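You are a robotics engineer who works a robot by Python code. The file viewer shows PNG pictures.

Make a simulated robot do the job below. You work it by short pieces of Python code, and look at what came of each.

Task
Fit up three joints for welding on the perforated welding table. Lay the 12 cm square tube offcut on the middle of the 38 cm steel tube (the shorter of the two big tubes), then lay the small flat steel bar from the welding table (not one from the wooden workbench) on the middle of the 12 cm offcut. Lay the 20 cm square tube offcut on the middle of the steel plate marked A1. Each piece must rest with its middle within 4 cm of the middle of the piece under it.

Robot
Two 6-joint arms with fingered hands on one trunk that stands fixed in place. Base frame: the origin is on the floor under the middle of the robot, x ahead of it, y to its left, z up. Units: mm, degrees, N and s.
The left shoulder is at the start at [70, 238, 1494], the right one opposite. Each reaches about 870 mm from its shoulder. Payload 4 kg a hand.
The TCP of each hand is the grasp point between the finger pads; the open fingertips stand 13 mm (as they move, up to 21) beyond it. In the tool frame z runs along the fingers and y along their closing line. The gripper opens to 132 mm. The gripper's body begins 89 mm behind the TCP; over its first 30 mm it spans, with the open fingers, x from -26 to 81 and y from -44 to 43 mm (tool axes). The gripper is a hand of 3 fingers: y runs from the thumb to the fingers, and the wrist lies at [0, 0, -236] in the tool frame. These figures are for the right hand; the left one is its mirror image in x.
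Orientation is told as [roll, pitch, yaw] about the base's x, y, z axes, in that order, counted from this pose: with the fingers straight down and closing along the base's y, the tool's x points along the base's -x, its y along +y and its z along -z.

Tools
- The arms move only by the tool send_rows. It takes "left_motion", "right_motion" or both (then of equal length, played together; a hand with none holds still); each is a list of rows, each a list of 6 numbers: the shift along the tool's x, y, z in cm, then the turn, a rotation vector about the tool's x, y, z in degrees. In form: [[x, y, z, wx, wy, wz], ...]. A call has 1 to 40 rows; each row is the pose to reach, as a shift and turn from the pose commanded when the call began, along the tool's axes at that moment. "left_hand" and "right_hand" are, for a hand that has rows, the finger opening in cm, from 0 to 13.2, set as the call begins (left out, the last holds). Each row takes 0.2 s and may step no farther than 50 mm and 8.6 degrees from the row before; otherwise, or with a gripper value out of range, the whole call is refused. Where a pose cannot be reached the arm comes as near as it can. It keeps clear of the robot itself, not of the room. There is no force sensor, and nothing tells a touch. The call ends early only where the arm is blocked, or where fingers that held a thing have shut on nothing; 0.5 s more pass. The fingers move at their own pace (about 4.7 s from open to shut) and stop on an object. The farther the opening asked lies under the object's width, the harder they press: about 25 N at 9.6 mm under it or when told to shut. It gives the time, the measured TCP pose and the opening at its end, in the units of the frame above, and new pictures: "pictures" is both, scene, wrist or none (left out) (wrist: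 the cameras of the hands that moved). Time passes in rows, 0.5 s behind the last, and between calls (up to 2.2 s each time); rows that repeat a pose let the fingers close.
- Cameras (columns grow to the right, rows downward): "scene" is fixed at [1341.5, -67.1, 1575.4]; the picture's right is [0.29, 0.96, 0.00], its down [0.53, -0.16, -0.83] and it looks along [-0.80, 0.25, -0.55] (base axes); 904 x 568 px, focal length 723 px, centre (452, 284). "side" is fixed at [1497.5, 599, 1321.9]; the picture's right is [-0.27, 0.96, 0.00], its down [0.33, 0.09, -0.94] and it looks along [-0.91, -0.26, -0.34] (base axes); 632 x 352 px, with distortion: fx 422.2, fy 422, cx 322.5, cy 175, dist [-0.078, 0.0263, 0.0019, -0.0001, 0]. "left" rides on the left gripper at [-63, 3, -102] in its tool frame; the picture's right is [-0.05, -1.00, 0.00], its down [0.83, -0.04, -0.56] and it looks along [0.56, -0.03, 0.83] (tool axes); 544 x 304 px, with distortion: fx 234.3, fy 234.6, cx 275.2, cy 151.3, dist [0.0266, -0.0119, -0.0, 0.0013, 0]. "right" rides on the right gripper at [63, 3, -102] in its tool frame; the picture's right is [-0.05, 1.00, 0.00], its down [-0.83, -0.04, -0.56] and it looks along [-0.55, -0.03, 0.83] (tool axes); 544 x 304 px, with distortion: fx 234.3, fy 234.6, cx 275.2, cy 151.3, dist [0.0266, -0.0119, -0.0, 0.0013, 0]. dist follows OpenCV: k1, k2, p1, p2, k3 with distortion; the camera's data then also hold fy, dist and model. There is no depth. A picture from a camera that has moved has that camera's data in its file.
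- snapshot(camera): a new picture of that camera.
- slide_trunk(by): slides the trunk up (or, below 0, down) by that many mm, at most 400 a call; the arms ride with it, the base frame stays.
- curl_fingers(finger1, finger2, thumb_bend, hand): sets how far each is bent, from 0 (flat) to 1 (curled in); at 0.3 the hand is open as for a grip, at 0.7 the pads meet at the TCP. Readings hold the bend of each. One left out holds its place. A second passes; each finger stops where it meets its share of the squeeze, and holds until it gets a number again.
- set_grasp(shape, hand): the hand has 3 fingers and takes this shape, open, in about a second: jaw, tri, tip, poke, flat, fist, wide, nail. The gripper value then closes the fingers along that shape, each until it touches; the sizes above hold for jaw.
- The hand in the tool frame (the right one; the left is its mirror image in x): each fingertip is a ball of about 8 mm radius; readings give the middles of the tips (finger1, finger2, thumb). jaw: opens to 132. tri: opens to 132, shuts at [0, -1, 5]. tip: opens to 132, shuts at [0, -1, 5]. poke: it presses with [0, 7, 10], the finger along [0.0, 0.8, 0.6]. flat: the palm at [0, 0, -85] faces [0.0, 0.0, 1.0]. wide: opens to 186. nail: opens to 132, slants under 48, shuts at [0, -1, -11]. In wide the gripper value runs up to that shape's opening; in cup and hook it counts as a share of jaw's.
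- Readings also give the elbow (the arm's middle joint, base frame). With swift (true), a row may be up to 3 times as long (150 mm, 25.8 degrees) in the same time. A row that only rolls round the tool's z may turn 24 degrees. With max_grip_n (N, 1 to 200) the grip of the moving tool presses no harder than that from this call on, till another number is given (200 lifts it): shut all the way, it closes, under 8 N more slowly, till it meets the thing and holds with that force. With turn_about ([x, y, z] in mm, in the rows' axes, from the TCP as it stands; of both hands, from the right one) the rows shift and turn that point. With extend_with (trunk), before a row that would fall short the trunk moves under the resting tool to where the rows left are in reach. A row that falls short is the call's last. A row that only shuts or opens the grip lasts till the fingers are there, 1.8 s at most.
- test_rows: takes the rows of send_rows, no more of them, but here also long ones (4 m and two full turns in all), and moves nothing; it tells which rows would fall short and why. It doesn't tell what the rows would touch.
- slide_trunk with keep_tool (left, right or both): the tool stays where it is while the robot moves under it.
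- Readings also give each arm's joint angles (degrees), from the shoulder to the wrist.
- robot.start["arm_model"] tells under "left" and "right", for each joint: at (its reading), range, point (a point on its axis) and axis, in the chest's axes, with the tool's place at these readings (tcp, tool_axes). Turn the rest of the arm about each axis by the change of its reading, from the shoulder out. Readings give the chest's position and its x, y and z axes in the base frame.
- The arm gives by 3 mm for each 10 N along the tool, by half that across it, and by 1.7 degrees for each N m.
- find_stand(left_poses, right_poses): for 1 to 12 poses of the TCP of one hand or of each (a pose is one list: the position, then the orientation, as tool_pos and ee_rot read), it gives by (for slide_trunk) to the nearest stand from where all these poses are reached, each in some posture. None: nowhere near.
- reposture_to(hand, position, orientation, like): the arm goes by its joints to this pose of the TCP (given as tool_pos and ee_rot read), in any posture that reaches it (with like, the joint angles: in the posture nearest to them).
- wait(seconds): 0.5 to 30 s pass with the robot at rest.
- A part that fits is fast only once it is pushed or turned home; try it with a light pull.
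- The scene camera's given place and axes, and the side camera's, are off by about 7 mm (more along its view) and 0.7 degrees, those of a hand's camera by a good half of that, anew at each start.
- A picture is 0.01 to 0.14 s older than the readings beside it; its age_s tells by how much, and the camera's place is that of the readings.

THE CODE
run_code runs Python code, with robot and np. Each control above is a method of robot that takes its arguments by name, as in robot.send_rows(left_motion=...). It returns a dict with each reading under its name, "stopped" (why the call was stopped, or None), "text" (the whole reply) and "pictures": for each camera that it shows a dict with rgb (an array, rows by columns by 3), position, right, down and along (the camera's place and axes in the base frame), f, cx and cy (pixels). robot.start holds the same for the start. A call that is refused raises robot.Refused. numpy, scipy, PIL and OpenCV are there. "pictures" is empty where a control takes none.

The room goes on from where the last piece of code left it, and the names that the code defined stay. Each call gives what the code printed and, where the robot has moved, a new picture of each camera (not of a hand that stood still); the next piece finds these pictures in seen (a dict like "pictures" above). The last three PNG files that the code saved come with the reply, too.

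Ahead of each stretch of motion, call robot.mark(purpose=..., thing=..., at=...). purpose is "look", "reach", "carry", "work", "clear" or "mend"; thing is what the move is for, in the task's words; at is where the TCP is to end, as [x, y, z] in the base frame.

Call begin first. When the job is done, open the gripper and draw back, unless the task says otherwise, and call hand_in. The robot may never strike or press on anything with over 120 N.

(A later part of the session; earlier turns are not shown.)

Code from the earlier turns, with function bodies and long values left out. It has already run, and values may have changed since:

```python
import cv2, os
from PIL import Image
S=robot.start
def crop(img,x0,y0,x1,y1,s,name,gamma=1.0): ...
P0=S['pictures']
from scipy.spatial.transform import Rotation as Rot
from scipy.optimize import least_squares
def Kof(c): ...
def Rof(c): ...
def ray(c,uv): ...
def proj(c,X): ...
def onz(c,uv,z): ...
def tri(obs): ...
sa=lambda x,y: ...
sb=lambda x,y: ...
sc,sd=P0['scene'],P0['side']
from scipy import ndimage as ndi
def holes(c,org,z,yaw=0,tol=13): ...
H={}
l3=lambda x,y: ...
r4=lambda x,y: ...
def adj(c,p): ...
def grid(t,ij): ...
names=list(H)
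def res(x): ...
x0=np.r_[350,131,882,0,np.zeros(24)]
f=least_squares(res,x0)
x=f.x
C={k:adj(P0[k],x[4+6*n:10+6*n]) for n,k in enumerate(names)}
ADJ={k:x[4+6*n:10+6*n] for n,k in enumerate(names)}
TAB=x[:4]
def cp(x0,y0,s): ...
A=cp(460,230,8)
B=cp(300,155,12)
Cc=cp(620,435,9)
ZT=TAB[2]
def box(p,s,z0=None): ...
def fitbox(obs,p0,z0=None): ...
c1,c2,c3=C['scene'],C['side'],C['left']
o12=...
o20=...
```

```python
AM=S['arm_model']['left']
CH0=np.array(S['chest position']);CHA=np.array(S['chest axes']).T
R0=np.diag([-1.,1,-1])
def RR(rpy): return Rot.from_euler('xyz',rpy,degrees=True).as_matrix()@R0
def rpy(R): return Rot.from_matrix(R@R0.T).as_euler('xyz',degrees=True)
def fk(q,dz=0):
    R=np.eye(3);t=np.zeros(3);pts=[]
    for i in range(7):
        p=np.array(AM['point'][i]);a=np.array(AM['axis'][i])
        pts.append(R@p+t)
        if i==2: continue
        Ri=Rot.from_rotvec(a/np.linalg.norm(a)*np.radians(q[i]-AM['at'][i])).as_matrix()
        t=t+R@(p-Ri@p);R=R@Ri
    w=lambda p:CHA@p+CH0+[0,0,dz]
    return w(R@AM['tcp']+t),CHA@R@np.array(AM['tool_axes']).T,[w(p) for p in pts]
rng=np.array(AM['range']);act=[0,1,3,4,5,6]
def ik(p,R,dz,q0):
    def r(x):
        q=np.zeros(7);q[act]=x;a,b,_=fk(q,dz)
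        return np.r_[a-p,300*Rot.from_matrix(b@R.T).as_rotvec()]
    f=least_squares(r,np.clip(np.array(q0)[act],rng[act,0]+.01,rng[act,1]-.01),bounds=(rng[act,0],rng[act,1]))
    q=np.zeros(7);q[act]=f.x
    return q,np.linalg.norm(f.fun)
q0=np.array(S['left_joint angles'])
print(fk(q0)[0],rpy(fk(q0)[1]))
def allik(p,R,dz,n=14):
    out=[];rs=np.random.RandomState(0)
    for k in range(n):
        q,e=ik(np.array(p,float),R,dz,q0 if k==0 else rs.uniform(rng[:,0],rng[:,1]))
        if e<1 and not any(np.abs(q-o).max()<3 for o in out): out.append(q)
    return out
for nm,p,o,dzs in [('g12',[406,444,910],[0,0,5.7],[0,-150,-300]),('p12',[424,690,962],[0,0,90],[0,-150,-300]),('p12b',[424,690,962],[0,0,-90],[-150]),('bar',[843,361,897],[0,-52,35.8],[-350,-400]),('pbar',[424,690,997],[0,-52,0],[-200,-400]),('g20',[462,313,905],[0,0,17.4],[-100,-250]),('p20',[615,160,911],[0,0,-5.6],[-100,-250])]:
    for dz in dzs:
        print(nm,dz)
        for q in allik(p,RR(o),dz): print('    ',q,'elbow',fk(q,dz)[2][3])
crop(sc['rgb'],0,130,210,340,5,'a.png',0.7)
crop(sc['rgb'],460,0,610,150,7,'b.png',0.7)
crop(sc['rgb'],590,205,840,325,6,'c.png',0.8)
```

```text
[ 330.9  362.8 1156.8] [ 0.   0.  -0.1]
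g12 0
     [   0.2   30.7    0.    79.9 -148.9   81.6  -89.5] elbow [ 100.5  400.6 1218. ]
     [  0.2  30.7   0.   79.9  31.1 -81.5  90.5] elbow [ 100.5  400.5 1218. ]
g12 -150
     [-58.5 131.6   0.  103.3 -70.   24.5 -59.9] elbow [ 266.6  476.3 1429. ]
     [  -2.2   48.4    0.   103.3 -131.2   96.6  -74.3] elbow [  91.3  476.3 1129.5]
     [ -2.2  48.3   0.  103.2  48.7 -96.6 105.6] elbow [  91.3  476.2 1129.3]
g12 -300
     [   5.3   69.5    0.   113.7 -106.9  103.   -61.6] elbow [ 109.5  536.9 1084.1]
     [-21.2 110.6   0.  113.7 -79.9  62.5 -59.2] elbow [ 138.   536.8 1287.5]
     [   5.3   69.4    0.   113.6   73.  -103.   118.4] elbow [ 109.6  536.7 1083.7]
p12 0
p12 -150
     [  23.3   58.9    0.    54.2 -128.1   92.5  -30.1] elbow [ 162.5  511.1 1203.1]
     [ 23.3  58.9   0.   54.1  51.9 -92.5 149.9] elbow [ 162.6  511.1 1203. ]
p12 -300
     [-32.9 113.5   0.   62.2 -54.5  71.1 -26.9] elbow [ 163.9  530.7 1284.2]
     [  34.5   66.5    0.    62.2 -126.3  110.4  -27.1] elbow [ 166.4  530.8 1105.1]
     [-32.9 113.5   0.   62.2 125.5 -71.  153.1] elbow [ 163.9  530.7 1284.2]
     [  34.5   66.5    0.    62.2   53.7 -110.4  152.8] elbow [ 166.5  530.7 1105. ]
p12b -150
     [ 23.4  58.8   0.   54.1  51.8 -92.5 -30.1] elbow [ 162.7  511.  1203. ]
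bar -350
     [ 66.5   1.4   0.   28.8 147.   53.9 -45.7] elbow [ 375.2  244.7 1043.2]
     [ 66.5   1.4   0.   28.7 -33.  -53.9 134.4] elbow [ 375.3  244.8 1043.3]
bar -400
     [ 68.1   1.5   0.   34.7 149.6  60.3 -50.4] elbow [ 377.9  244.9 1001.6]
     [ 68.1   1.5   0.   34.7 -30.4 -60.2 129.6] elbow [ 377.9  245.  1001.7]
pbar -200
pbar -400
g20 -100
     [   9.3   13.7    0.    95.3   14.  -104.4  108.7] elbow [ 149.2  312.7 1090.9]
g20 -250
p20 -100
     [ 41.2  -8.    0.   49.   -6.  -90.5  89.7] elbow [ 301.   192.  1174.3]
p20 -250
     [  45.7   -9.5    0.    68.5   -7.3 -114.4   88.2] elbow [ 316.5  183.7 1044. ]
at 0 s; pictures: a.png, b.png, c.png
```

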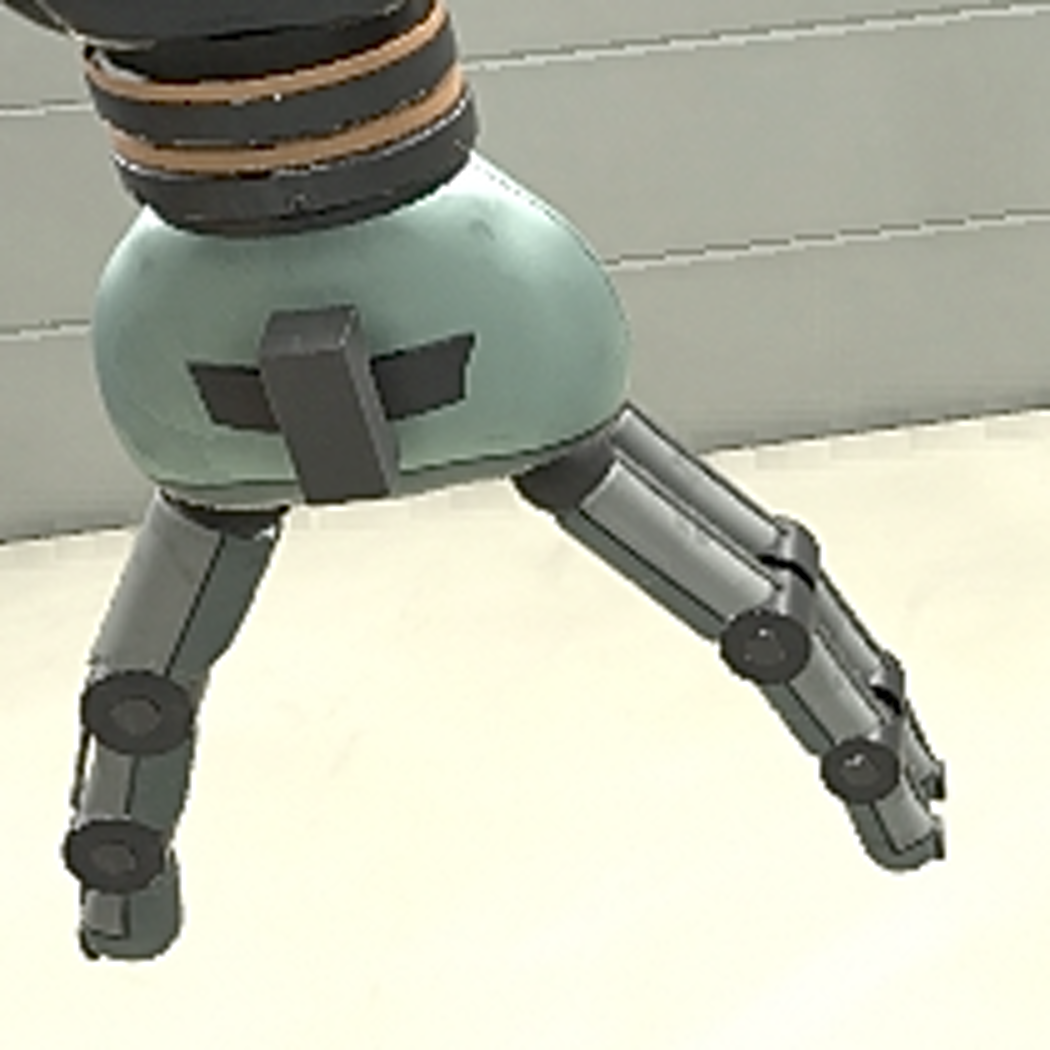

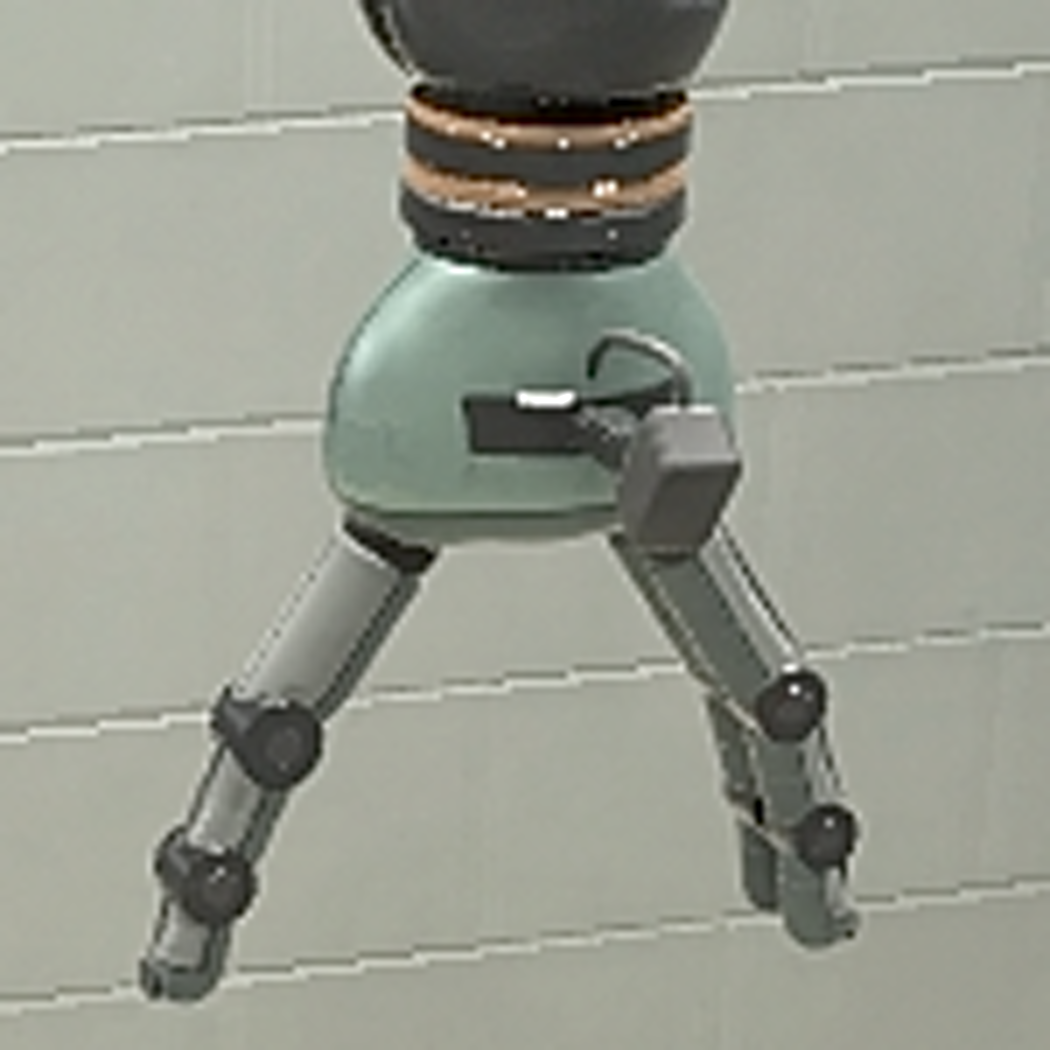

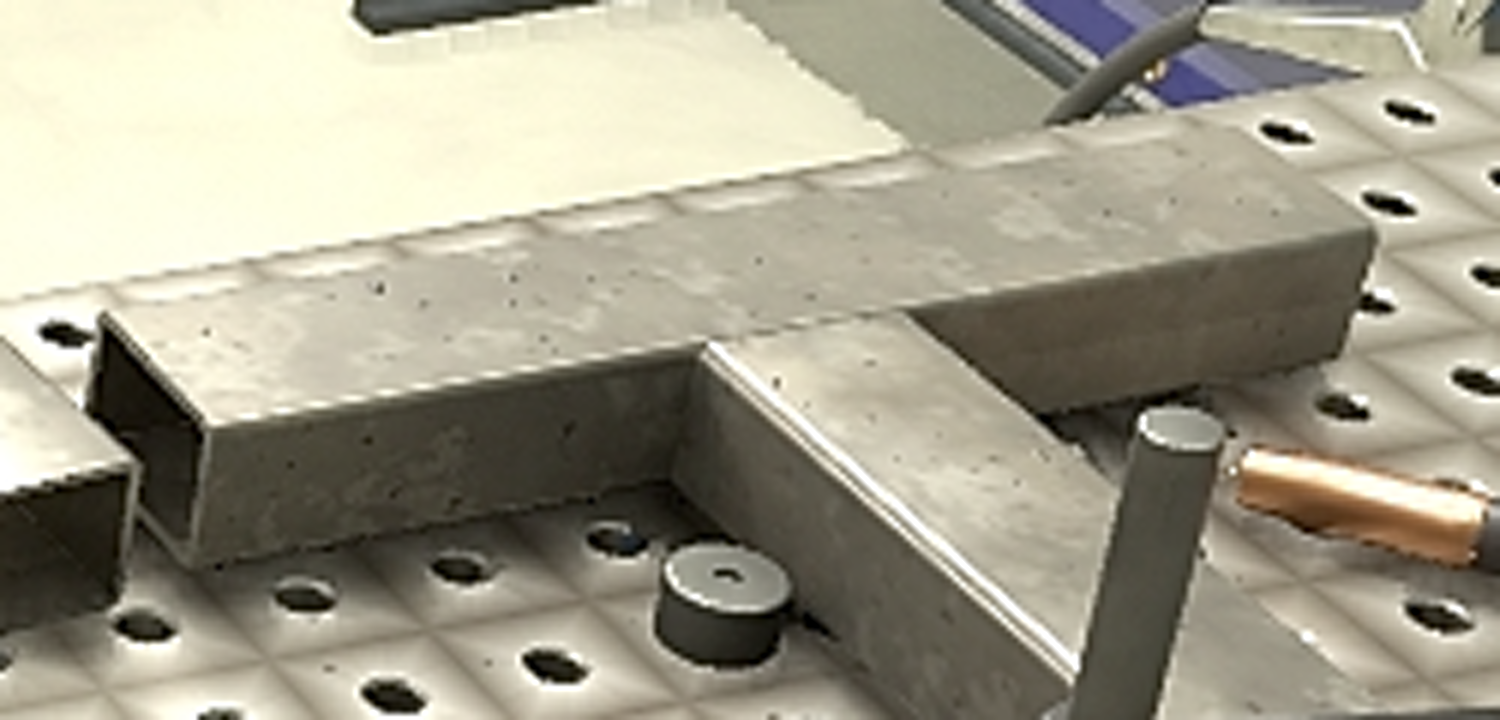

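```python
D=cp(590,205,6)
tube=fitbox([(c1,(-1,1,1),D(102,311)),(c1,(-1,-1,1),D(210,426)),(c1,(-1,-1,0),D(194,570)),(c1,(1,-1,1),D(1378,226)),(c1,(1,-1,0),D(1340,358)),(c1,(1,1,1),D(1228,123)),(c2,(1,-1,1),sb(1474,178)),(c2,(1,-1,0),sb(1466,227)),(c2,(1,1,1),sb(1459,147)),(c2,(-1,1,1),B(1143,237)),(c2,(-1,-1,1),B(1110,340)),(c2,(-1,-1,0),B(1108,545))],[430,690,90,380,80,40])
for uv in [D(102,311),D(210,426),D(1378,226),D(1228,123),D(703,345),D(905,310)]: print(onz(c1,uv,ZT+50))
for uv in [B(1143,237),B(1110,340),sb(1474,178),sb(1459,147)]: print('s',onz(c2,uv,ZT+50))
def barpose(c,az,tilt,half=68.,tz=7.):
    # contact line: thumb tip -> lower finger tip, horizontal and along the bar
    a=np.array([0,-half,tz]);b=np.array([12,half,tz])
    ang=np.arctan2(12,2*half)
    R=RR([0,-tilt,az])@Rot.from_rotvec([0,0,ang]).as_matrix()
    return np.array(c)-R@((a+b)/2),R
p,R=barpose([843,361,886],35.8,50);print(p,rpy(R),R@[12,136,0])
for t in(48,50,52,55):
  for dz in(-360,-400,-430):
    p,R=barpose([843,361,886],35.8,t)
    for q in allik(p,R,dz,6):
        if q[5]<0: print(t,dz,q,fk(q,dz)[2][3])
for dz in(0,-40,-80):
    for z in(986,1040):
        p,R=barpose([422,690,z],0,50)
        for q in allik(p,R,dz,10): print('pbar',dz,z,q,fk(q,dz)[2][3])
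    for nm,p,o in[('p12',[422,690,962],[0,0,90]),('g20',[462,313,912],[0,0,17.4]),('g20h',[462,313,1000],[0,0,17.4]),('p20',[615,160,918],[0,0,-5.6])]:
        for q in allik(p,RR(o),dz,8): print(nm,dz,q,fk(q,dz)[2][3])
```

```text
[424.5 691.6  90.1 388.4  65.3  51.8] res 2.8480695114809578
[390.2 499.2 927.9]
[455.3 499.4 927.9]
[457.  888.  927.9]
[389.6 888.  927.9]
[457.7 655.4 927.9]
[457.8 722.7 927.9]
s [380.8 492.6 927.9]
s [450.5 493.4 927.9]
s [454.2 882.8 927.9]
s [382.3 885.5 927.9]
[842.1 359.7 895.1] [  6.  -49.7  28. ] [-79.9 110.7   0. ]
48 -360 [ 72.1   1.9   0.   21.5 -29.9 -55.1 127.9] [ 383.4  247.2 1063.3]
48 -400 [ 72.8   1.9   0.   27.3 -28.  -60.7 124.2] [ 384.3  247.4 1027.4]
48 -430 [ 74.8   1.9   0.   28.7 -27.2 -63.8 122.4] [ 386.4  247.4 1008.5]
50 -360 [ 68.6   1.6   0.   27.4 -31.  -55.8 127.8] [ 378.6  245.7 1044.1]
50 -400 [ 69.9   1.6   0.   32.  -29.1 -60.9 124.2] [ 380.6  245.8 1011.4]
50 -430 [ 71.9   1.6   0.   33.4 -28.3 -63.9 122.3] [383.3 245.9 992.5]
52 -360 [ 66.    1.3   0.   31.3 -32.4 -55.6 128.1] [ 374.2  244.1 1030.1]
52 -400 [ 67.5   1.3   0.   35.6 -30.5 -60.5 124.5] [376.9 244.2 998.3]
52 -430 [ 69.5   1.3   0.   37.1 -29.6 -63.5 122.5] [380.  244.3 979.2]
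55 -360 [ 62.8   0.9   0.   35.7 -34.8 -54.7 129.1] [ 368.1  241.7 1013.5]
55 -400 [ 64.4   0.9   0.   39.8 -32.8 -59.4 125.3] [371.4 241.9 982. ]
55 -430 [ 66.4   0.9   0.   41.4 -31.7 -62.4 123.1] [375.  241.9 962.5]
pbar 0 986 [-17.3  58.2   0.   53.5 139.7 -30.4  -2.7] [  47.8  509.3 1323.4]
pbar 0 1040 [-34.9  72.5   0.   66.3 -12.8  22.7 169.2] [  38.9  542.4 1397.1]
g20 0 [  9.   10.7   0.   79.2  10.6 -88.3 105.4] [ 148.   296.4 1187. ]
g20h 0 [   9.2   13.5    0.    94.5   13.7 -103.6  108.5] [ 148.5  311.8 1190.5]
pbar -40 986 [-29.4  67.9   0.   63.4 155.7 -24.5  -5.1] [  36.4  533.7 1333.7]
p12 -40 [  31.2   48.5    0.    31.5 -139.1   77.8  -40.8] [ 205.1  476.8 1287.3]
p12 -40 [ 31.3  48.5   0.   31.4  40.9 -77.7 139.2] [ 205.3  476.7 1287.3]
g20 -40 [  8.5  11.9   0.   86.8  11.9 -95.4 106.7] [ 145.4  303.2 1147.7]
g20h -40 [  10.6   15.1    0.   100.  -164.   110.1  -69.8] [ 155.7  320.4 1154.7]
g20h -40 [  10.6   14.9    0.    99.9   15.6 -110.2  110.1] [ 156.   319.3 1154.5]
p20 -40 [ 44.9  -7.3   0.   32.8  -5.3 -78.   90.7] [ 314.9  195.9 1249.2]
p12 -80 [  25.7   52.6    0.    43.3 -134.    84.2  -35.5] [ 180.8  491.3 1250.9]
p12 -80 [ 25.7  52.6   0.   43.3  46.  -84.2 144.5] [ 180.9  491.3 1250.8]
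g20 -80 [   9.    13.3    0.    93.4   13.4 -102.2  108.2] [ 147.6  310.3 1109.9]
p20 -80 [ 41.6  -7.9   0.   45.9  -5.9 -87.8  89.9] [ 302.7  192.9 1195.9]
at 0 s; pictures: none, as the robot has not moved
```

```python
for dz in(-40,-100,-200,-300,-360):
    for z in(988,1040):
        p,R=barpose([422,690,z],90,50)
        for q in allik(p,R,dz,10):
            if q[5]<0: print('pbar',dz,z,q,fk(q,dz)[2][3])
from scipy.interpolate import BSpline
from scipy.spatial.transform import Slerp
CMD={'p':np.array(S['left_tool_pos']),'R':RR(S['left_ee_rot'])}
def path(ctrl,R1,n,rspan=(0,1),start=None):
    p0,Ra=(CMD['p'],CMD['R']) if start is None else start
    P=np.array([p0]+[np.array(c,float) for c in ctrl]);k=min(2,len(P)-1)
    sp=BSpline(np.r_[[0]*k,np.linspace(0,1,len(P)-k+1),[1]*k],P,k)
    u=np.linspace(0,1,400);X=sp(u);s=np.r_[0,np.cumsum(np.linalg.norm(np.diff(X,axis=0),axis=1))]+u*1e-9;s/=s[-1]
    sl=Slerp([0,1],Rot.from_matrix([Ra,R1]));out=[]
    for i in range(1,n+1):
        f=(1-np.cos(np.pi*i/n))/2
        g=np.clip((f-rspan[0])/(rspan[1]-rspan[0]),0,1)
        out.append((sp(np.interp(f,s,u)),sl(g).as_matrix()))
    return out
def rows(ps):
    return [[*(CMD['R'].T@(p-CMD['p'])/10),*Rot.from_matrix(CMD['R'].T@R).as_rotvec(degrees=True)] for p,R in ps]
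def steps(ps,start=None):
    a=[(CMD['p'],CMD['R']) if start is None else start]+ps
    return max(np.linalg.norm(b[0]-c[0]) for b,c in zip(a,a[1:])),max(np.degrees(Rot.from_matrix(b[1].T@c[1]).magnitude()) for b,c in zip(a,a[1:]))
LOG=[]
def show(r):
    LOG.append(r)
    print('stopped',r['stopped'],'| cmd',CMD['p'],rpy(CMD['R']))
    for k in('clock','left_tool_pos','left_ee_rot','left_gripper_width','left_fingertips','left_joint angles','left_elbow','chest position'): print('  ',k,r.get(k))
def go(ps,**kw):
    r=robot.send_rows(left_motion=np.array(rows(ps)).tolist(),**kw)
    CMD['p'],CMD['R']=np.array(ps[-1][0]),ps[-1][1]
    show(r);return r
def sim(ps,dz,q):
    for p,R in ps:
        q,e=ik(p,R,dz,q);print(p,q,'e%.1f'%e,fk(q,dz)[2][3])
    return q
st=(CMD['p']+[0,0,-60],CMD['R'])
ps=path([[400,438,1050],[406,443.5,975]],RR([0,0,5.7]),10,start=st)
q=sim(ps,-60,q0)
ps2=path([[406,443.5,912]],ps[-1][1],3,start=ps[-1]);q=sim(ps2,-60,q)
ps3=path([[406,443.5,1000],[406,460,1020],[422,690,1020],[422,690,975]],RR([0,0,90]),20,(0.15,.92),start=ps2[-1]);q=sim(ps3,-60,q);print(steps(ps3,ps2[-1]))
```

```text
pbar -200 1040 [ -33.4  113.4    0.   100.    55.6  -74.8 -149.4] [ 164.3  531.  1383. ]
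pbar -300 988 [ -21.6  108.1    0.   101.9   54.3  -83.1 -158.3] [ 133.8  541.4 1274.8]
pbar -300 1040 [  14.1   73.8    0.   102.4   24.3 -110.4  169.2] [ 120.2  544.6 1114. ]
pbar -300 1040 [ -11.6  106.1    0.   102.4   54.9  -89.7 -165.9] [ 116.6  544.6 1274.5]
pbar -360 988 [  15.5   73.6    0.   102.4   23.9 -111.3  168. ] [ 122.4  544.3 1054.3]
pbar -360 988 [ -10.5  106.3    0.   102.4   55.3  -90.3 -166.8] [ 115.2  544.3 1216.5]
pbar -360 1040 [  -5.4  110.4    0.   101.2   60.1  -92.1 -171.2] [ 109.7  537.2 1241.5]
[ 336.6  368.  1094.3] [ -16.2   79.6    0.   131.6 -108.3   84.7  -48.8] e0.0 [  82.1  552.  1369.6]
[ 343.8  375.9 1088.9] [ -14.4   75.3    0.   129.3 -110.3   88.   -51.6] e0.0 [  78.2  546.7 1346.9]
[ 354.7  387.9 1079.7] [ -12.    69.8    0.   125.6 -113.2   91.7  -55.6] e0.0 [  75.8  537.6 1318.9]
[ 367.8  402.3 1066.4] [  -9.3   64.1    0.   120.9 -117.    94.8  -60.3] e0.0 [  76.2  525.1 1290.3]
[ 381.   416.8 1049.2] [  -6.8   58.7    0.   115.7 -121.3   96.7  -65.2] e0.0 [  79.3  510.5 1264.3]
[ 392.2  429.  1029.1] [  -4.8   53.9    0.   110.5 -125.7   97.4  -69.6] e0.0 [  83.4  495.6 1242.5]
[ 399.9  437.2 1008.5] [  -3.4   50.     0.   106.1 -129.6   96.9  -73.1] e0.0 [  86.9  482.2 1225.8]
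[404.  441.5 990.9] [  -2.7   47.1    0.   102.9 -132.6   96.   -75.4] e0.0 [  88.9  471.7 1214.2]
[405.6 443.1 979.1] [  -2.5   45.4    0.   101.  -134.4   95.3  -76.6] e0.0 [  89.7  465.1 1207.3]
[406.  443.5 975. ] [  -2.4   44.9    0.   100.4 -135.    95.   -77. ] e0.0 [  89.8  462.8 1205.1]
[406.  443.5 959.2] [  -2.4   42.8    0.    98.4 -137.2   93.7  -78.6] e0.0 [  89.4  454.5 1197.1]
[406.  443.5 927.8] [  -2.2   38.9    0.    93.9 -141.1   90.8  -81.9] e0.0 [  89.8  438.  1182.9]
[406.  443.5 912. ] [  -1.9   37.1    0.    91.4 -142.9   89.2  -83.5] e0.0 [  90.7  430.  1176.8]
[406.  443.5 914.2] [  -2.    37.3    0.    91.7 -142.7   89.4  -83.2] e0.0 [  90.6  431.1 1177.6]
[406.  443.5 920.8] [  -2.1   38.1    0.    92.8 -142.    90.1  -82.6] e0.0 [  90.1  434.5 1180.2]
[406.  443.6 931.6] [  -2.2   39.4    0.    94.4 -140.7   91.2  -81.5] e0.0 [  89.6  440.1 1184.6]
[406.  443.9 946.3] [  -2.4   41.2    0.    96.5 -138.8   92.5  -80. ] e0.0 [  89.3  447.9 1191.2]
[406.  444.5 964.5] [  -2.4   43.6    0.    98.9 -136.3   94.   -78.1] e0.0 [  89.4  457.9 1200.3]
[406.  446.1 985.9] [  -2.4   46.7    0.   101.4 -133.    95.4  -69.8] e0.0 [  90.2  470.1 1212.6]
[ 406.   451.2 1009.2] [  -2.2   50.9    0.   103.4 -128.8   96.2  -60.4] e0.0 [  91.4  485.4 1230. ]
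[ 407.3  475.6 1016.4] [  -2.5   55.2    0.   100.8 -124.7   93.7  -54. ] e0.0 [  91.4  500.  1249.4]
[ 409.1  502.8 1018.5] [  -2.4   58.3    0.    96.8 -121.8   91.2  -48.7] e0.0 [  92.4  509.4 1263.8]
[ 411.   530.8 1019.5] [  -1.6   60.2    0.    92.1 -119.8   89.5  -44.1] e0.0 [  95.   515.  1273.5]
[ 412.9  558.8 1019.9] [   0.1   61.1    0.    86.9 -118.8   88.6  -40.2] e0.0 [  99.5  517.4 1278.7]
[ 414.8  586.1 1019.9] [   2.6   61.1    0.    81.1 -118.9   88.3  -36.9] e0.0 [ 106.4  517.4 1280. ]
[ 416.6  612.  1018.6] [   6.    60.3    0.    74.9 -120.2   88.4  -34.3] e0.0 [ 115.8  515.2 1278.7]
[ 418.2  635.8 1015.6] [  10.1   59.     0.    68.2 -122.4   88.5  -32.4] e0.0 [ 127.8  511.5 1276.1]
[ 419.7  656.5 1010.5] [  14.5   57.4    0.    61.3 -125.3   88.3  -31.1] e0.0 [ 141.7  506.8 1273.7]
[ 420.8  673.1 1002.9] [  19.    55.7    0.    54.5 -128.6   87.4  -30.4] e0.0 [ 156.5  501.5 1272.2]
[421.6 684.  993.2] [  22.8   54.1    0.    48.4 -131.5   86.   -32.6] e0.0 [ 169.8  496.3 1271.5]
[421.9 688.8 983.7] [  25.1   52.8    0.    44.3 -133.6   84.5  -35. ] e0.0 [ 178.7  492.1 1270.7]
[422.  689.9 977.2] [  26.1   52.1    0.    42.2 -134.5   83.6  -36. ] e0.0 [ 183.   489.7 1269.8]
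[422. 690. 975.] [  26.4   51.9    0.    41.7 -134.8   83.2  -36.3] e0.0 [ 184.1  488.9 1269.4]
(np.float64(28.06837298827916), np.float64(8.563263248630813))
at 0 s; pictures: none, as the robot has not moved
```

```python
def ikfree(p,R,dz,q0):
    def r(x):
        q=np.zeros(7);q[act]=x;a,b,_=fk(q,dz)
        return np.r_[a-p,300*Rot.from_matrix(b@R.T).as_rotvec()]
    f=least_squares(r,np.array(q0,float)[act],method='lm');q=np.zeros(7);q[act]=f.x
    return q,np.linalg.norm(f.fun)
for az in(0,15,30,45,60,75,90):
    for dz in(0,-40,-100,-200):
        s=''
        for z in(988,1060):
            p,R=barpose([422,690,z],az,49)
            q,e=ikfree(p,R,dz,[-5,45,0,70,10,-55,150]);s+=str(q[act])+' e%.0f  '%e
        print(az,dz,s)
```

```text
0 0 [-17.9  59.   54.5 -42.3  30.  180.1] e0  [-65.4  95.7  70.3  56.8  29.4 128.1] e0  
0 -40 [-90.2 111.   64.1  86.7  45.  120.1] e0  [-53.5  90.   67.   29.3  27.9 148.2] e26  
0 -100 [-54.8  90.   68.3  33.2  26.8 144.3] e18  [-44.9  90.   59.5   7.4  36.  168.6] e61  
0 -200 [-39.   90.   55.9  -3.6  41.1 177.9] e74  [-18.1  90.   49.3 147.9 -56.   18.8] e95  
15 0 [-26.3  60.9  68.3 -62.4   8.9 215.1] e0  [-56.6  90.   79.   92.   14.8  95.8] e11  
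15 -40 [ -39.4   73.6   76.5 -160.8   -2.1  329.2] e0  [-53.   90.   76.5  76.5  12.4 110.7] e41  
15 -100 [-54.2  90.   77.4  82.6  13.2 104.8] e32  [-43.8  90.   70.3  10.6  12.3 174.8] e83  
15 -200 [-36.7  90.   66.4 158.8 -19.1  24.6] e98  [-12.2  90.   61.  118.8 -44.5  56.1] e121  
30 0 [-26.8  59.3  76.7  12.5 -15.3 148.5] e0  [-53.9  90.   87.7 -22.8 -22.1 220.3] e10  
30 -40 [-38.   72.3  84.4  -1.1 -17.6 177.7] e0  [-49.7  90.   87.9 -12.4 -22.3 209.1] e40  
30 -100 [-51.1  90.   87.8 -16.1 -22.2 213. ] e31  [-39.5  90.   88.7  15.  -25.7 179.6] e81  
30 -200 [-32.4  90.   89.   31.1 -30.5 162.2] e97  [-10.6  90.   86.9  59.4 -50.  128.9] e120  
45 0 [-21.8  54.4  80.8   2.5 -33.1 161.5] e0  [-40.4  79.8  93.5   5.4 -37.2 189.8] e0  
45 -40 [-29.3  64.9  88.3   5.4 -36.5 171.4] e0  [-45.3  90.   95.6   7.7 -40.  199.1] e23  
45 -100 [-46.8  90.   95.1   5.7 -38.7 201.6] e15  [-35.6  90.   97.7  19.6 -47.7 185.3] e58  
45 -200 [-30.   90.   98.5  25.6 -52.1 178.2] e71  [-13.2  90.   98.8  40.2 -64.7 160. ] e94  
60 0 [-13.6  47.8  80.6  -2.5 -49.2 165.9] e0  [-22.6  63.6  93.4   8.4 -56.4 174.7] e0  
60 -40 [-18.2  55.6  88.2   3.3 -53.9 169.6] e0  [-33.6  81.4  99.   16.5 -55.9 189.8] e0  
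60 -100 [-28.6  73.9  97.4  13.7 -57.  182.7] e0  [-32.2  90.  101.3  24.8 -61.1 190.8] e28  
60 -200 [-27.4  90.  102.   28.2 -65.1 186.2] e39  [-13.4  90.  102.8  36.6 -75.6 173.9] e60  
75 0 [ -3.9  41.2  76.2  -8.2 -62.5 170. ] e0  [ -9.   52.   89.3   2.3 -72.1 171.9] e0  
75 -40 [ -6.9  46.8  84.   -2.6 -68.2 170.6] e0  [-11.7  59.9  94.9   9.2 -75.9 175. ] e0  
75 -100 [-10.9  57.3  93.3   7.  -74.9 173.9] e0  [-38.9 102.3 101.6  36.1 -64.8 207.7] e0  
75 -200 [-24.7  90.  103.1  32.4 -74.7 193.1] e5  [-12.5  90.  104.   37.4 -84.3 183.7] e23  
90 0 [  6.9  35.7  67.5 -14.2 -72.6 175.2] e0  [  3.3  43.4  81.3  -5.7 -83.5 173.3] e0  
90 -40 [  4.5  39.8  75.7  -9.5 -78.9 173.9] e0  [  2.3  48.3  87.1  -0.7 -88.7 173.2] e0  
90 -100 [  2.6  46.8  85.5  -2.2 -87.2 173.2] e0  [  2.1  56.3  93.9   7.3 -95.3 173.9] e0  
90 -200 [  2.5  60.2  96.4  11.3 -97.9 174.3] e0  [   5.2   69.7  100.7   21.2 -103.4  174.9] e0
at 0 s; pictures: none, as the robot has not moved
```

```python
def barpose(c,az,tilt,half=68.,tz=7.):
    a=np.array([0,-half,tz]);b=np.array([-12,half,tz])
    ang=np.arctan2(12,2*half)
    R=RR([0,-tilt,az])@Rot.from_rotvec([0,0,np.pi-ang]).as_matrix()
    return np.array(c)-R@((a+b)/2),R
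p,R=barpose([843,361,886],35.8,48);print(p,rpy(R),R@[-12,136,0],'cam corner',p+R@[-81,0,-89],p+R@[-81,20,-89],p+R@[-81,-20,-89])
ps=path([[400,438,1060],[403,443.5,975]],RR([0,-15,5.7]),8)
q=sim(ps[1::2],0,q0)
ps2=path([[403,443.5,912]],ps[-1][1],2,start=ps[-1]);q=sim(ps2,0,q)
ps3=path([[403,443.5,1000],[403,460,1010],[422,687,1010],[422,687,962]],RR([0,-15,90]),10,(0.15,.92),start=ps2[-1]);q=sim(ps3,0,q)
qa,e=ik(np.array([422,670,1050]),ps3[-1][1],0,q);print(qa,e)
qb,e=ik(*barpose([843,361,886+50],35.8,48),-360,[70,2,0,25,-30,-55,-52]);print(qb,e,fk(qb,-360)[2][3])
for f in np.linspace(0,1,9):
    a,b,pts=fk(qa+(qb-qa)*f,0);d=(fk(qb)[0]-fk(qa)[0]);d/=np.linalg.norm(d);print(a,np.linalg.norm(np.cross(a-fk(qa)[0],d)))
qg,e=ik(p,R,-360,qb);print('grasp',qg,e,fk(qg,-360)[2][3])
pp,Rp=barpose([422,690,1005],90,48)
st=(p+[0,0,160],R)
ps4=path([[560,400,1055],pp+[0,-30,40],pp],Rp,12,(0,.9),start=st);q=sim(ps4,-220,qg)
ps5=path([[430,560,1150],[462,313,1060],[462,313,912]],RR([0,-15,17.4])@np.diag([-1,-1,1]),12,(0,.8),start=(pp+[0,0,130],Rp));q=sim(ps5,-80,q)
```

```text
[841.7 360.7 895.1] [   5.6   47.8 -136.7] [  79.9 -110.7    0. ] cam corner [748.4 284.7 894.7] [761.1 269.2 896. ] [735.8 300.1 893.4]
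[ 348.7  381.4 1133.7] [ -18.1   77.     0.   128.4 -112.7   82.   -51.3] e0.0 [  75.5  549.1 1415.7]
[ 379.7  415.9 1074.3] [ -17.7   62.7    0.   118.  -125.6   79.9  -62. ] e0.0 [  53.4  521.6 1344.3]
[ 399.9  439.4 1005.8] [ -16.7   50.     0.   106.8 -136.7   72.2  -71.5] e0.0 [  38.8  482.2 1287.3]
[403.  443.5 975. ] [ -16.7   45.1    0.   102.2 -140.7   67.6  -74.5] e0.0 [  33.2  464.  1268.2]
[403.  443.5 943.5] [ -15.    39.9    0.    96.8 -143.9   65.5  -79. ] e0.0 [  34.7  442.3 1248.1]
[403.  443.5 912. ] [ -13.1   35.4    0.    90.8 -146.5   62.6  -83.2] e0.0 [  39.3  422.6 1232.2]
[403.  443.5 920.6] [ -13.7   36.6    0.    92.5 -145.8   63.5  -82.1] e0.0 [  37.7  427.8 1236.2]
[403.  443.9 945.7] [ -15.1   40.3    0.    97.2 -143.7   65.6  -78.7] e0.0 [  34.5  444.  1249.5]
[403.  446.1 984.6] [ -16.8   46.1    0.   104.  -141.9   69.3  -66.6] e0.0 [  33.7  467.7 1272. ]
[ 404.8  478.9 1008.4] [ -16.7   52.4    0.   104.5 -139.9   70.9  -49.1] e0.0 [  41.9  490.6 1297.3]
[ 409.2  533.2 1009.8] [ -13.3   54.6    0.    97.1 -138.6   71.4  -37.2] e0.0 [  55.8  498.1 1305.9]
[ 413.7  587.4 1009.8] [  -7.    54.1    0.    87.  -138.8   73.7  -28.6] e0.0 [  76.2  496.5 1303.3]
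[ 417.7  636.1 1004.8] [   1.7   51.5    0.    74.4 -141.7   75.7  -23.4] e0.0 [ 105.4  487.6 1294.8]
[420.7 672.  990.6] [  11.5   47.8    0.    59.9 -146.8   75.2  -20.8] e0.0 [ 141.6  474.4 1288.5]
[421.9 686.  970.5] [  16.7   45.3    0.    50.2 -149.8   71.3  -24. ] e0.0 [ 162.8  464.7 1286.2]
[422. 687. 962.] [  17.9   44.4    0.    47.5 -150.7   69.7  -25. ] e0.0 [ 168.4  461.1 1284.8]
[   8.8   54.4    0.    69.8 -140.9   82.7  -15. ] 4.4822532929647544e-13
[ 73.1   2.    0.   28.6 -27.5 -62.1 -46.6] 5.0825829973735716e-12 [ 384.6  247.9 1068.8]
[ 422.  670. 1050.] 0.0
[ 555.1  597.4 1057.9] 62.406483959827085
[ 674.   543.8 1123.6] 73.67977301315813
[ 759.2  523.3 1214.9] 82.4491021293307
[ 808.7  529.4 1293.8] 124.78085207566568
[ 833.8  539.1 1335.2] 158.45190363777712
[ 847.3  524.  1337.5] 151.688662803908
[ 852.8  464.7 1319.1] 97.10874536202772
[ 841.7  360.7 1305.1] 4.0194366942304644e-14
grasp [ 71.6   1.9   0.   22.5 -29.7 -55.5 -42.3] 8.709970697132955e-13 [ 382.8  247.7 1060.6]
[ 831.8  362.1 1055.1] [ 67.4   1.9   0.   34.4 -28.1 -62.8 -45.6] e0.0 [ 376.6  247.5 1177.8]
[ 802.9  366.7 1055.1] [ 59.5   1.8   0.   49.8 -28.4 -71.  -46.5] e0.0 [ 360.7  247.  1136.8]
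[ 757.1  375.6 1055.1] [ 51.2   1.8   0.   65.9 -30.2 -80.1 -46.3] e0.0 [ 337.9  247.1 1096. ]
[ 698.2  390.5 1055. ] [ 43.1   2.5   0.   81.2 -32.7 -89.2 -45.4] e0.0 [ 310.1  250.8 1060. ]
[ 631.5  414.2 1054.9] [ 35.6   5.    0.   94.9 -34.5 -98.1 -43.9] e0.0 [ 279.5  264.8 1031.1]
[ 564.8  450.2 1054.8] [  29.    11.6    0.   105.8  -32.7 -106.8  -40.3] e0.0 [ 247.6  301.3 1013.2]
[ 509.1  501.3 1054.7] [  23.5   24.5    0.   111.7  -23.3 -114.4  -31.4] e0.0 [ 213.   369.5 1017.6]
[ 473.4  562.3 1053.7] [  18.3   40.4    0.   110.4   -8.1 -115.   -17.4] e7.7 [ 174.5  444.4 1051. ]
[ 446.6  616.5 1048. ] [  14.4   52.5    0.   106.9    4.3 -114.4   -6.3] e0.0 [ 146.9  491.  1091.7]
[ 429.1  658.  1036.3] [   8.6   61.8    0.   103.    14.1 -108.3    1.8] e0.0 [ 121.6  519.2 1128. ]
[ 422.1  682.1 1021.5] [   3.9   66.5    0.   100.2   18.8 -102.2    5.4] e0.0 [ 107.9  530.6 1147.7]
[ 421.5  688.8 1014.1] [   3.1   66.5    0.    98.9   18.8 -100.5    5.6] e0.0 [ 106.2  530.7 1147.5]
[ 422.   680.2 1144.5] [  1.8  66.    0.  100.   18.9 -99.9   5.5] e0.0 [ 103.3  529.6 1284.1]
[ 423.8  655.  1144.8] [ -0.7  68.3   0.  104.8  23.  -99.9   5.6] e0.0 [  97.8  534.6 1294.7]
[ 427.   615.  1143.3] [ -3.1  70.3   0.  111.3  27.8 -99.9   4.3] e0.0 [  93.5  538.5 1303.9]
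[ 431.7  563.2 1137.6] [  -2.8   67.9    0.   117.7   30.  -101.3   -1.6] e0.0 [  93.3  533.7 1291.4]
[ 437.9  503.8 1125.6] [  -0.    58.7    0.   122.8   28.  -105.1  -13.5] e0.0 [  99.3  510.7 1246.9]
[ 445.3  441.6 1106.8] [   3.1   45.4    0.   125.3   23.4 -109.3  -29.2] e0.0 [ 111.3  465.  1190.3]
[ 452.8  384.  1077.3] [   4.3   32.2    0.   124.6   18.3 -110.6  -45.4] e0.0 [ 119.5  407.8 1145.3]
[ 458.1  343.  1032.9] [   3.1   23.9    0.   120.1   16.8 -106.7  -58.9] e0.0 [ 115.2  366.7 1122.4]
[460.8 322.2 985.2] [   1.1   18.     0.   114.5   13.3 -100.6  -66.5] e0.0 [ 105.1  335.9 1109.2]
[461.8 314.8 945.8] [ -0.7  14.2   0.  109.6   9.3 -94.4 -68.7] e0.0 [  95.5  315.5 1102.3]
[462.  313.1 920.6] [ -1.5  12.8   0.  106.1   7.8 -90.1 -69.6] e0.0 [  90.9  307.7 1100.1]
[462. 313. 912.] [ -1.8  12.4   0.  104.8   7.5 -88.6 -69.9] e0.0 [  89.7  305.7 1099.6]
at 0 s; pictures: none, as the robot has not moved
```

```python
R12=RR([0,-15,5.7])
ps=path([[402,440,1070],[405,443.5,978]],R12,12)
print(steps(ps), robot.test_rows(left_motion=np.array(rows(ps)).tolist())['text'])
robot.mark(purpose='reach',thing='12 cm square tube offcut',at=[405,443.5,912])
r=go(ps,left_hand=6.4,pictures='both')
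```

```text
(np.float64(27.55490346309774), np.float64(2.0834058976068865)) every row is in reach
left fingertips at the last pose, as now bent (base frame): [[409.0, 518.0, 978.0], [386.0, 516.0, 972.0], [412.0, 368.0, 976.0]]
stopped None | cmd [405.  443.5 978. ] [ -0.  -15.    5.7]
   clock 3.5
   left_tool_pos [402.9, 444.2, 979.7]
   left_ee_rot [0.2, -14.9, 5.7]
   left_gripper_width 63.2
   left_fingertips [[-12.8, 38.7, 5.4], [11.6, 39.7, 5.0], [0.5, -41.1, 5.0]]
   left_joint angles [-17.8, 46.6, 0.0, 104.0, -140.2, 67.7, -73.0]
   left_elbow [31.0, 469.9, 1275.1]
   chest position [3.2, 0.3, 1492.8]
at 4 s; pictures: scene, left, side
```

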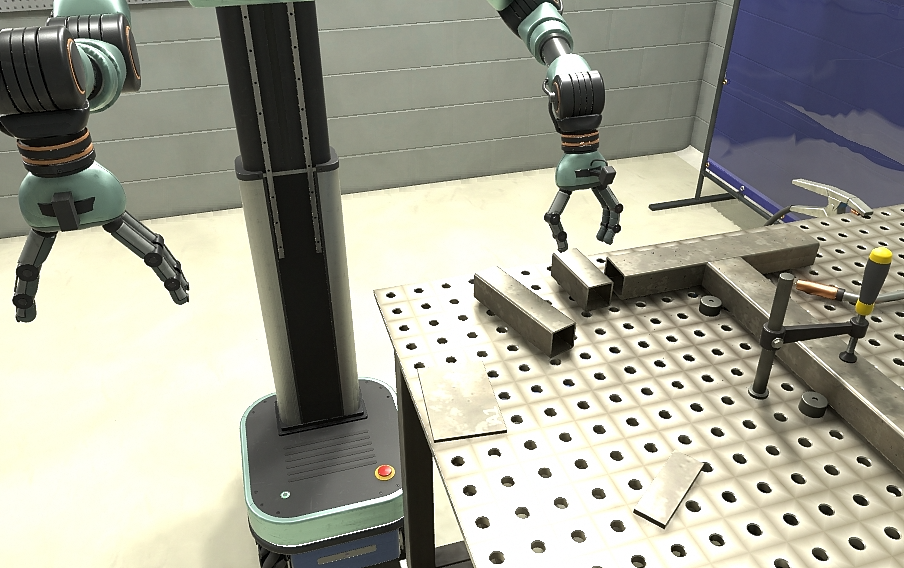

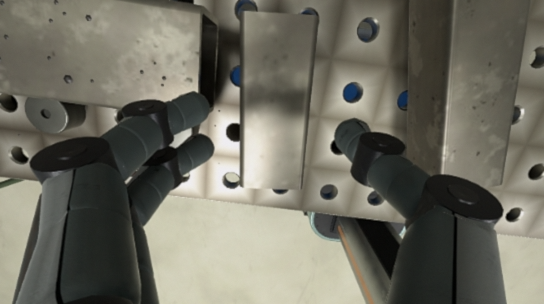

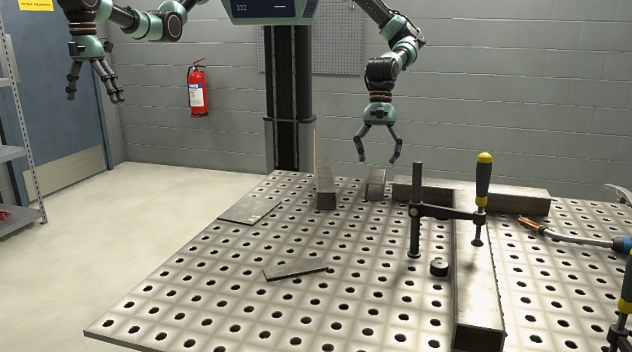

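```python
P1=r['pictures'];r1=r
def toolpose(r): return np.array(r['left_tool_pos']),RR(r['left_ee_rot'])
def lcam(r,pic=None):
    c=r['pictures']['left'] if pic is None else pic
    Rs=RR(S['left_ee_rot']);Rn=toolpose(r)[1];M=Rn@Rs.T
    return adj(c,np.r_[M@ADJ['left'][:3],M@ADJ['left'][3:]])
def tips(r):
    p,R=toolpose(r);return np.array(r['left_fingertips'])@R.T+p
def overlay(c,img,x0,y0,x1,y1,s,name,boxes=(),balls=(),pts=(),gamma=0.8):
    a=(255*(img[y0:y1,x0:x1]/255.)**gamma).astype(np.uint8);a=cv2.resize(a,None,fx=s,fy=s,interpolation=cv2.INTER_CUBIC)
    T=lambda X:tuple(int(round(v)) for v in np.clip((proj(c,X)[0]-[x0,y0]+.5)*s-.5,-1e4,1e4))
    for b,z0 in boxes:
        cs=[(-1,-1),(-1,1),(1,1),(1,-1)]
        for i in range(4):
            A_,B_=box(b,(*cs[i],1),z0),box(b,(*cs[(i+1)%4],1),z0)
            for t in np.linspace(0,1,25):
                X=A_+(B_-A_)*t
                v=X-c['position']
                if v@c['along']>.5*np.linalg.norm(v): cv2.circle(a,T(X),1,(255,0,0),-1)
    for X in balls: cv2.circle(a,T(X),int(s*c['f']*8/((X-c['position'])@c['along'])),(0,255,0),1)
    for X in pts:
        v=X-c['position']
        if v@c['along']>.5*np.linalg.norm(v): cv2.circle(a,T(X),2,(255,255,0),-1)
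    Image.fromarray(a).save(name)
G=grid(TAB,np.array([(i,j) for i in range(16) for j in range(24)]))
bx=[(o12,None),(o20,None),(tube,None)]
overlay(lcam(r),P1['left']['rgb'],0,0,544,304,3,'a.png',bx,tips(r),G)
overlay(c1,P1['scene']['rgb'],520,150,680,320,7,'b.png',bx,tips(r))
overlay(c2,P1['side']['rgb'],330,100,440,210,10,'c.png',bx,tips(r))
```

```text
Traceback (most recent call last):
  File "code12", line 30, in <module>
    overlay(c2,P1['side']['rgb'],330,100,440,210,10,'c.png',bx,tips(r))
               ~~^^^^^^^^
KeyError: 'side'
at 4 s; pictures: a.png, b.png
```

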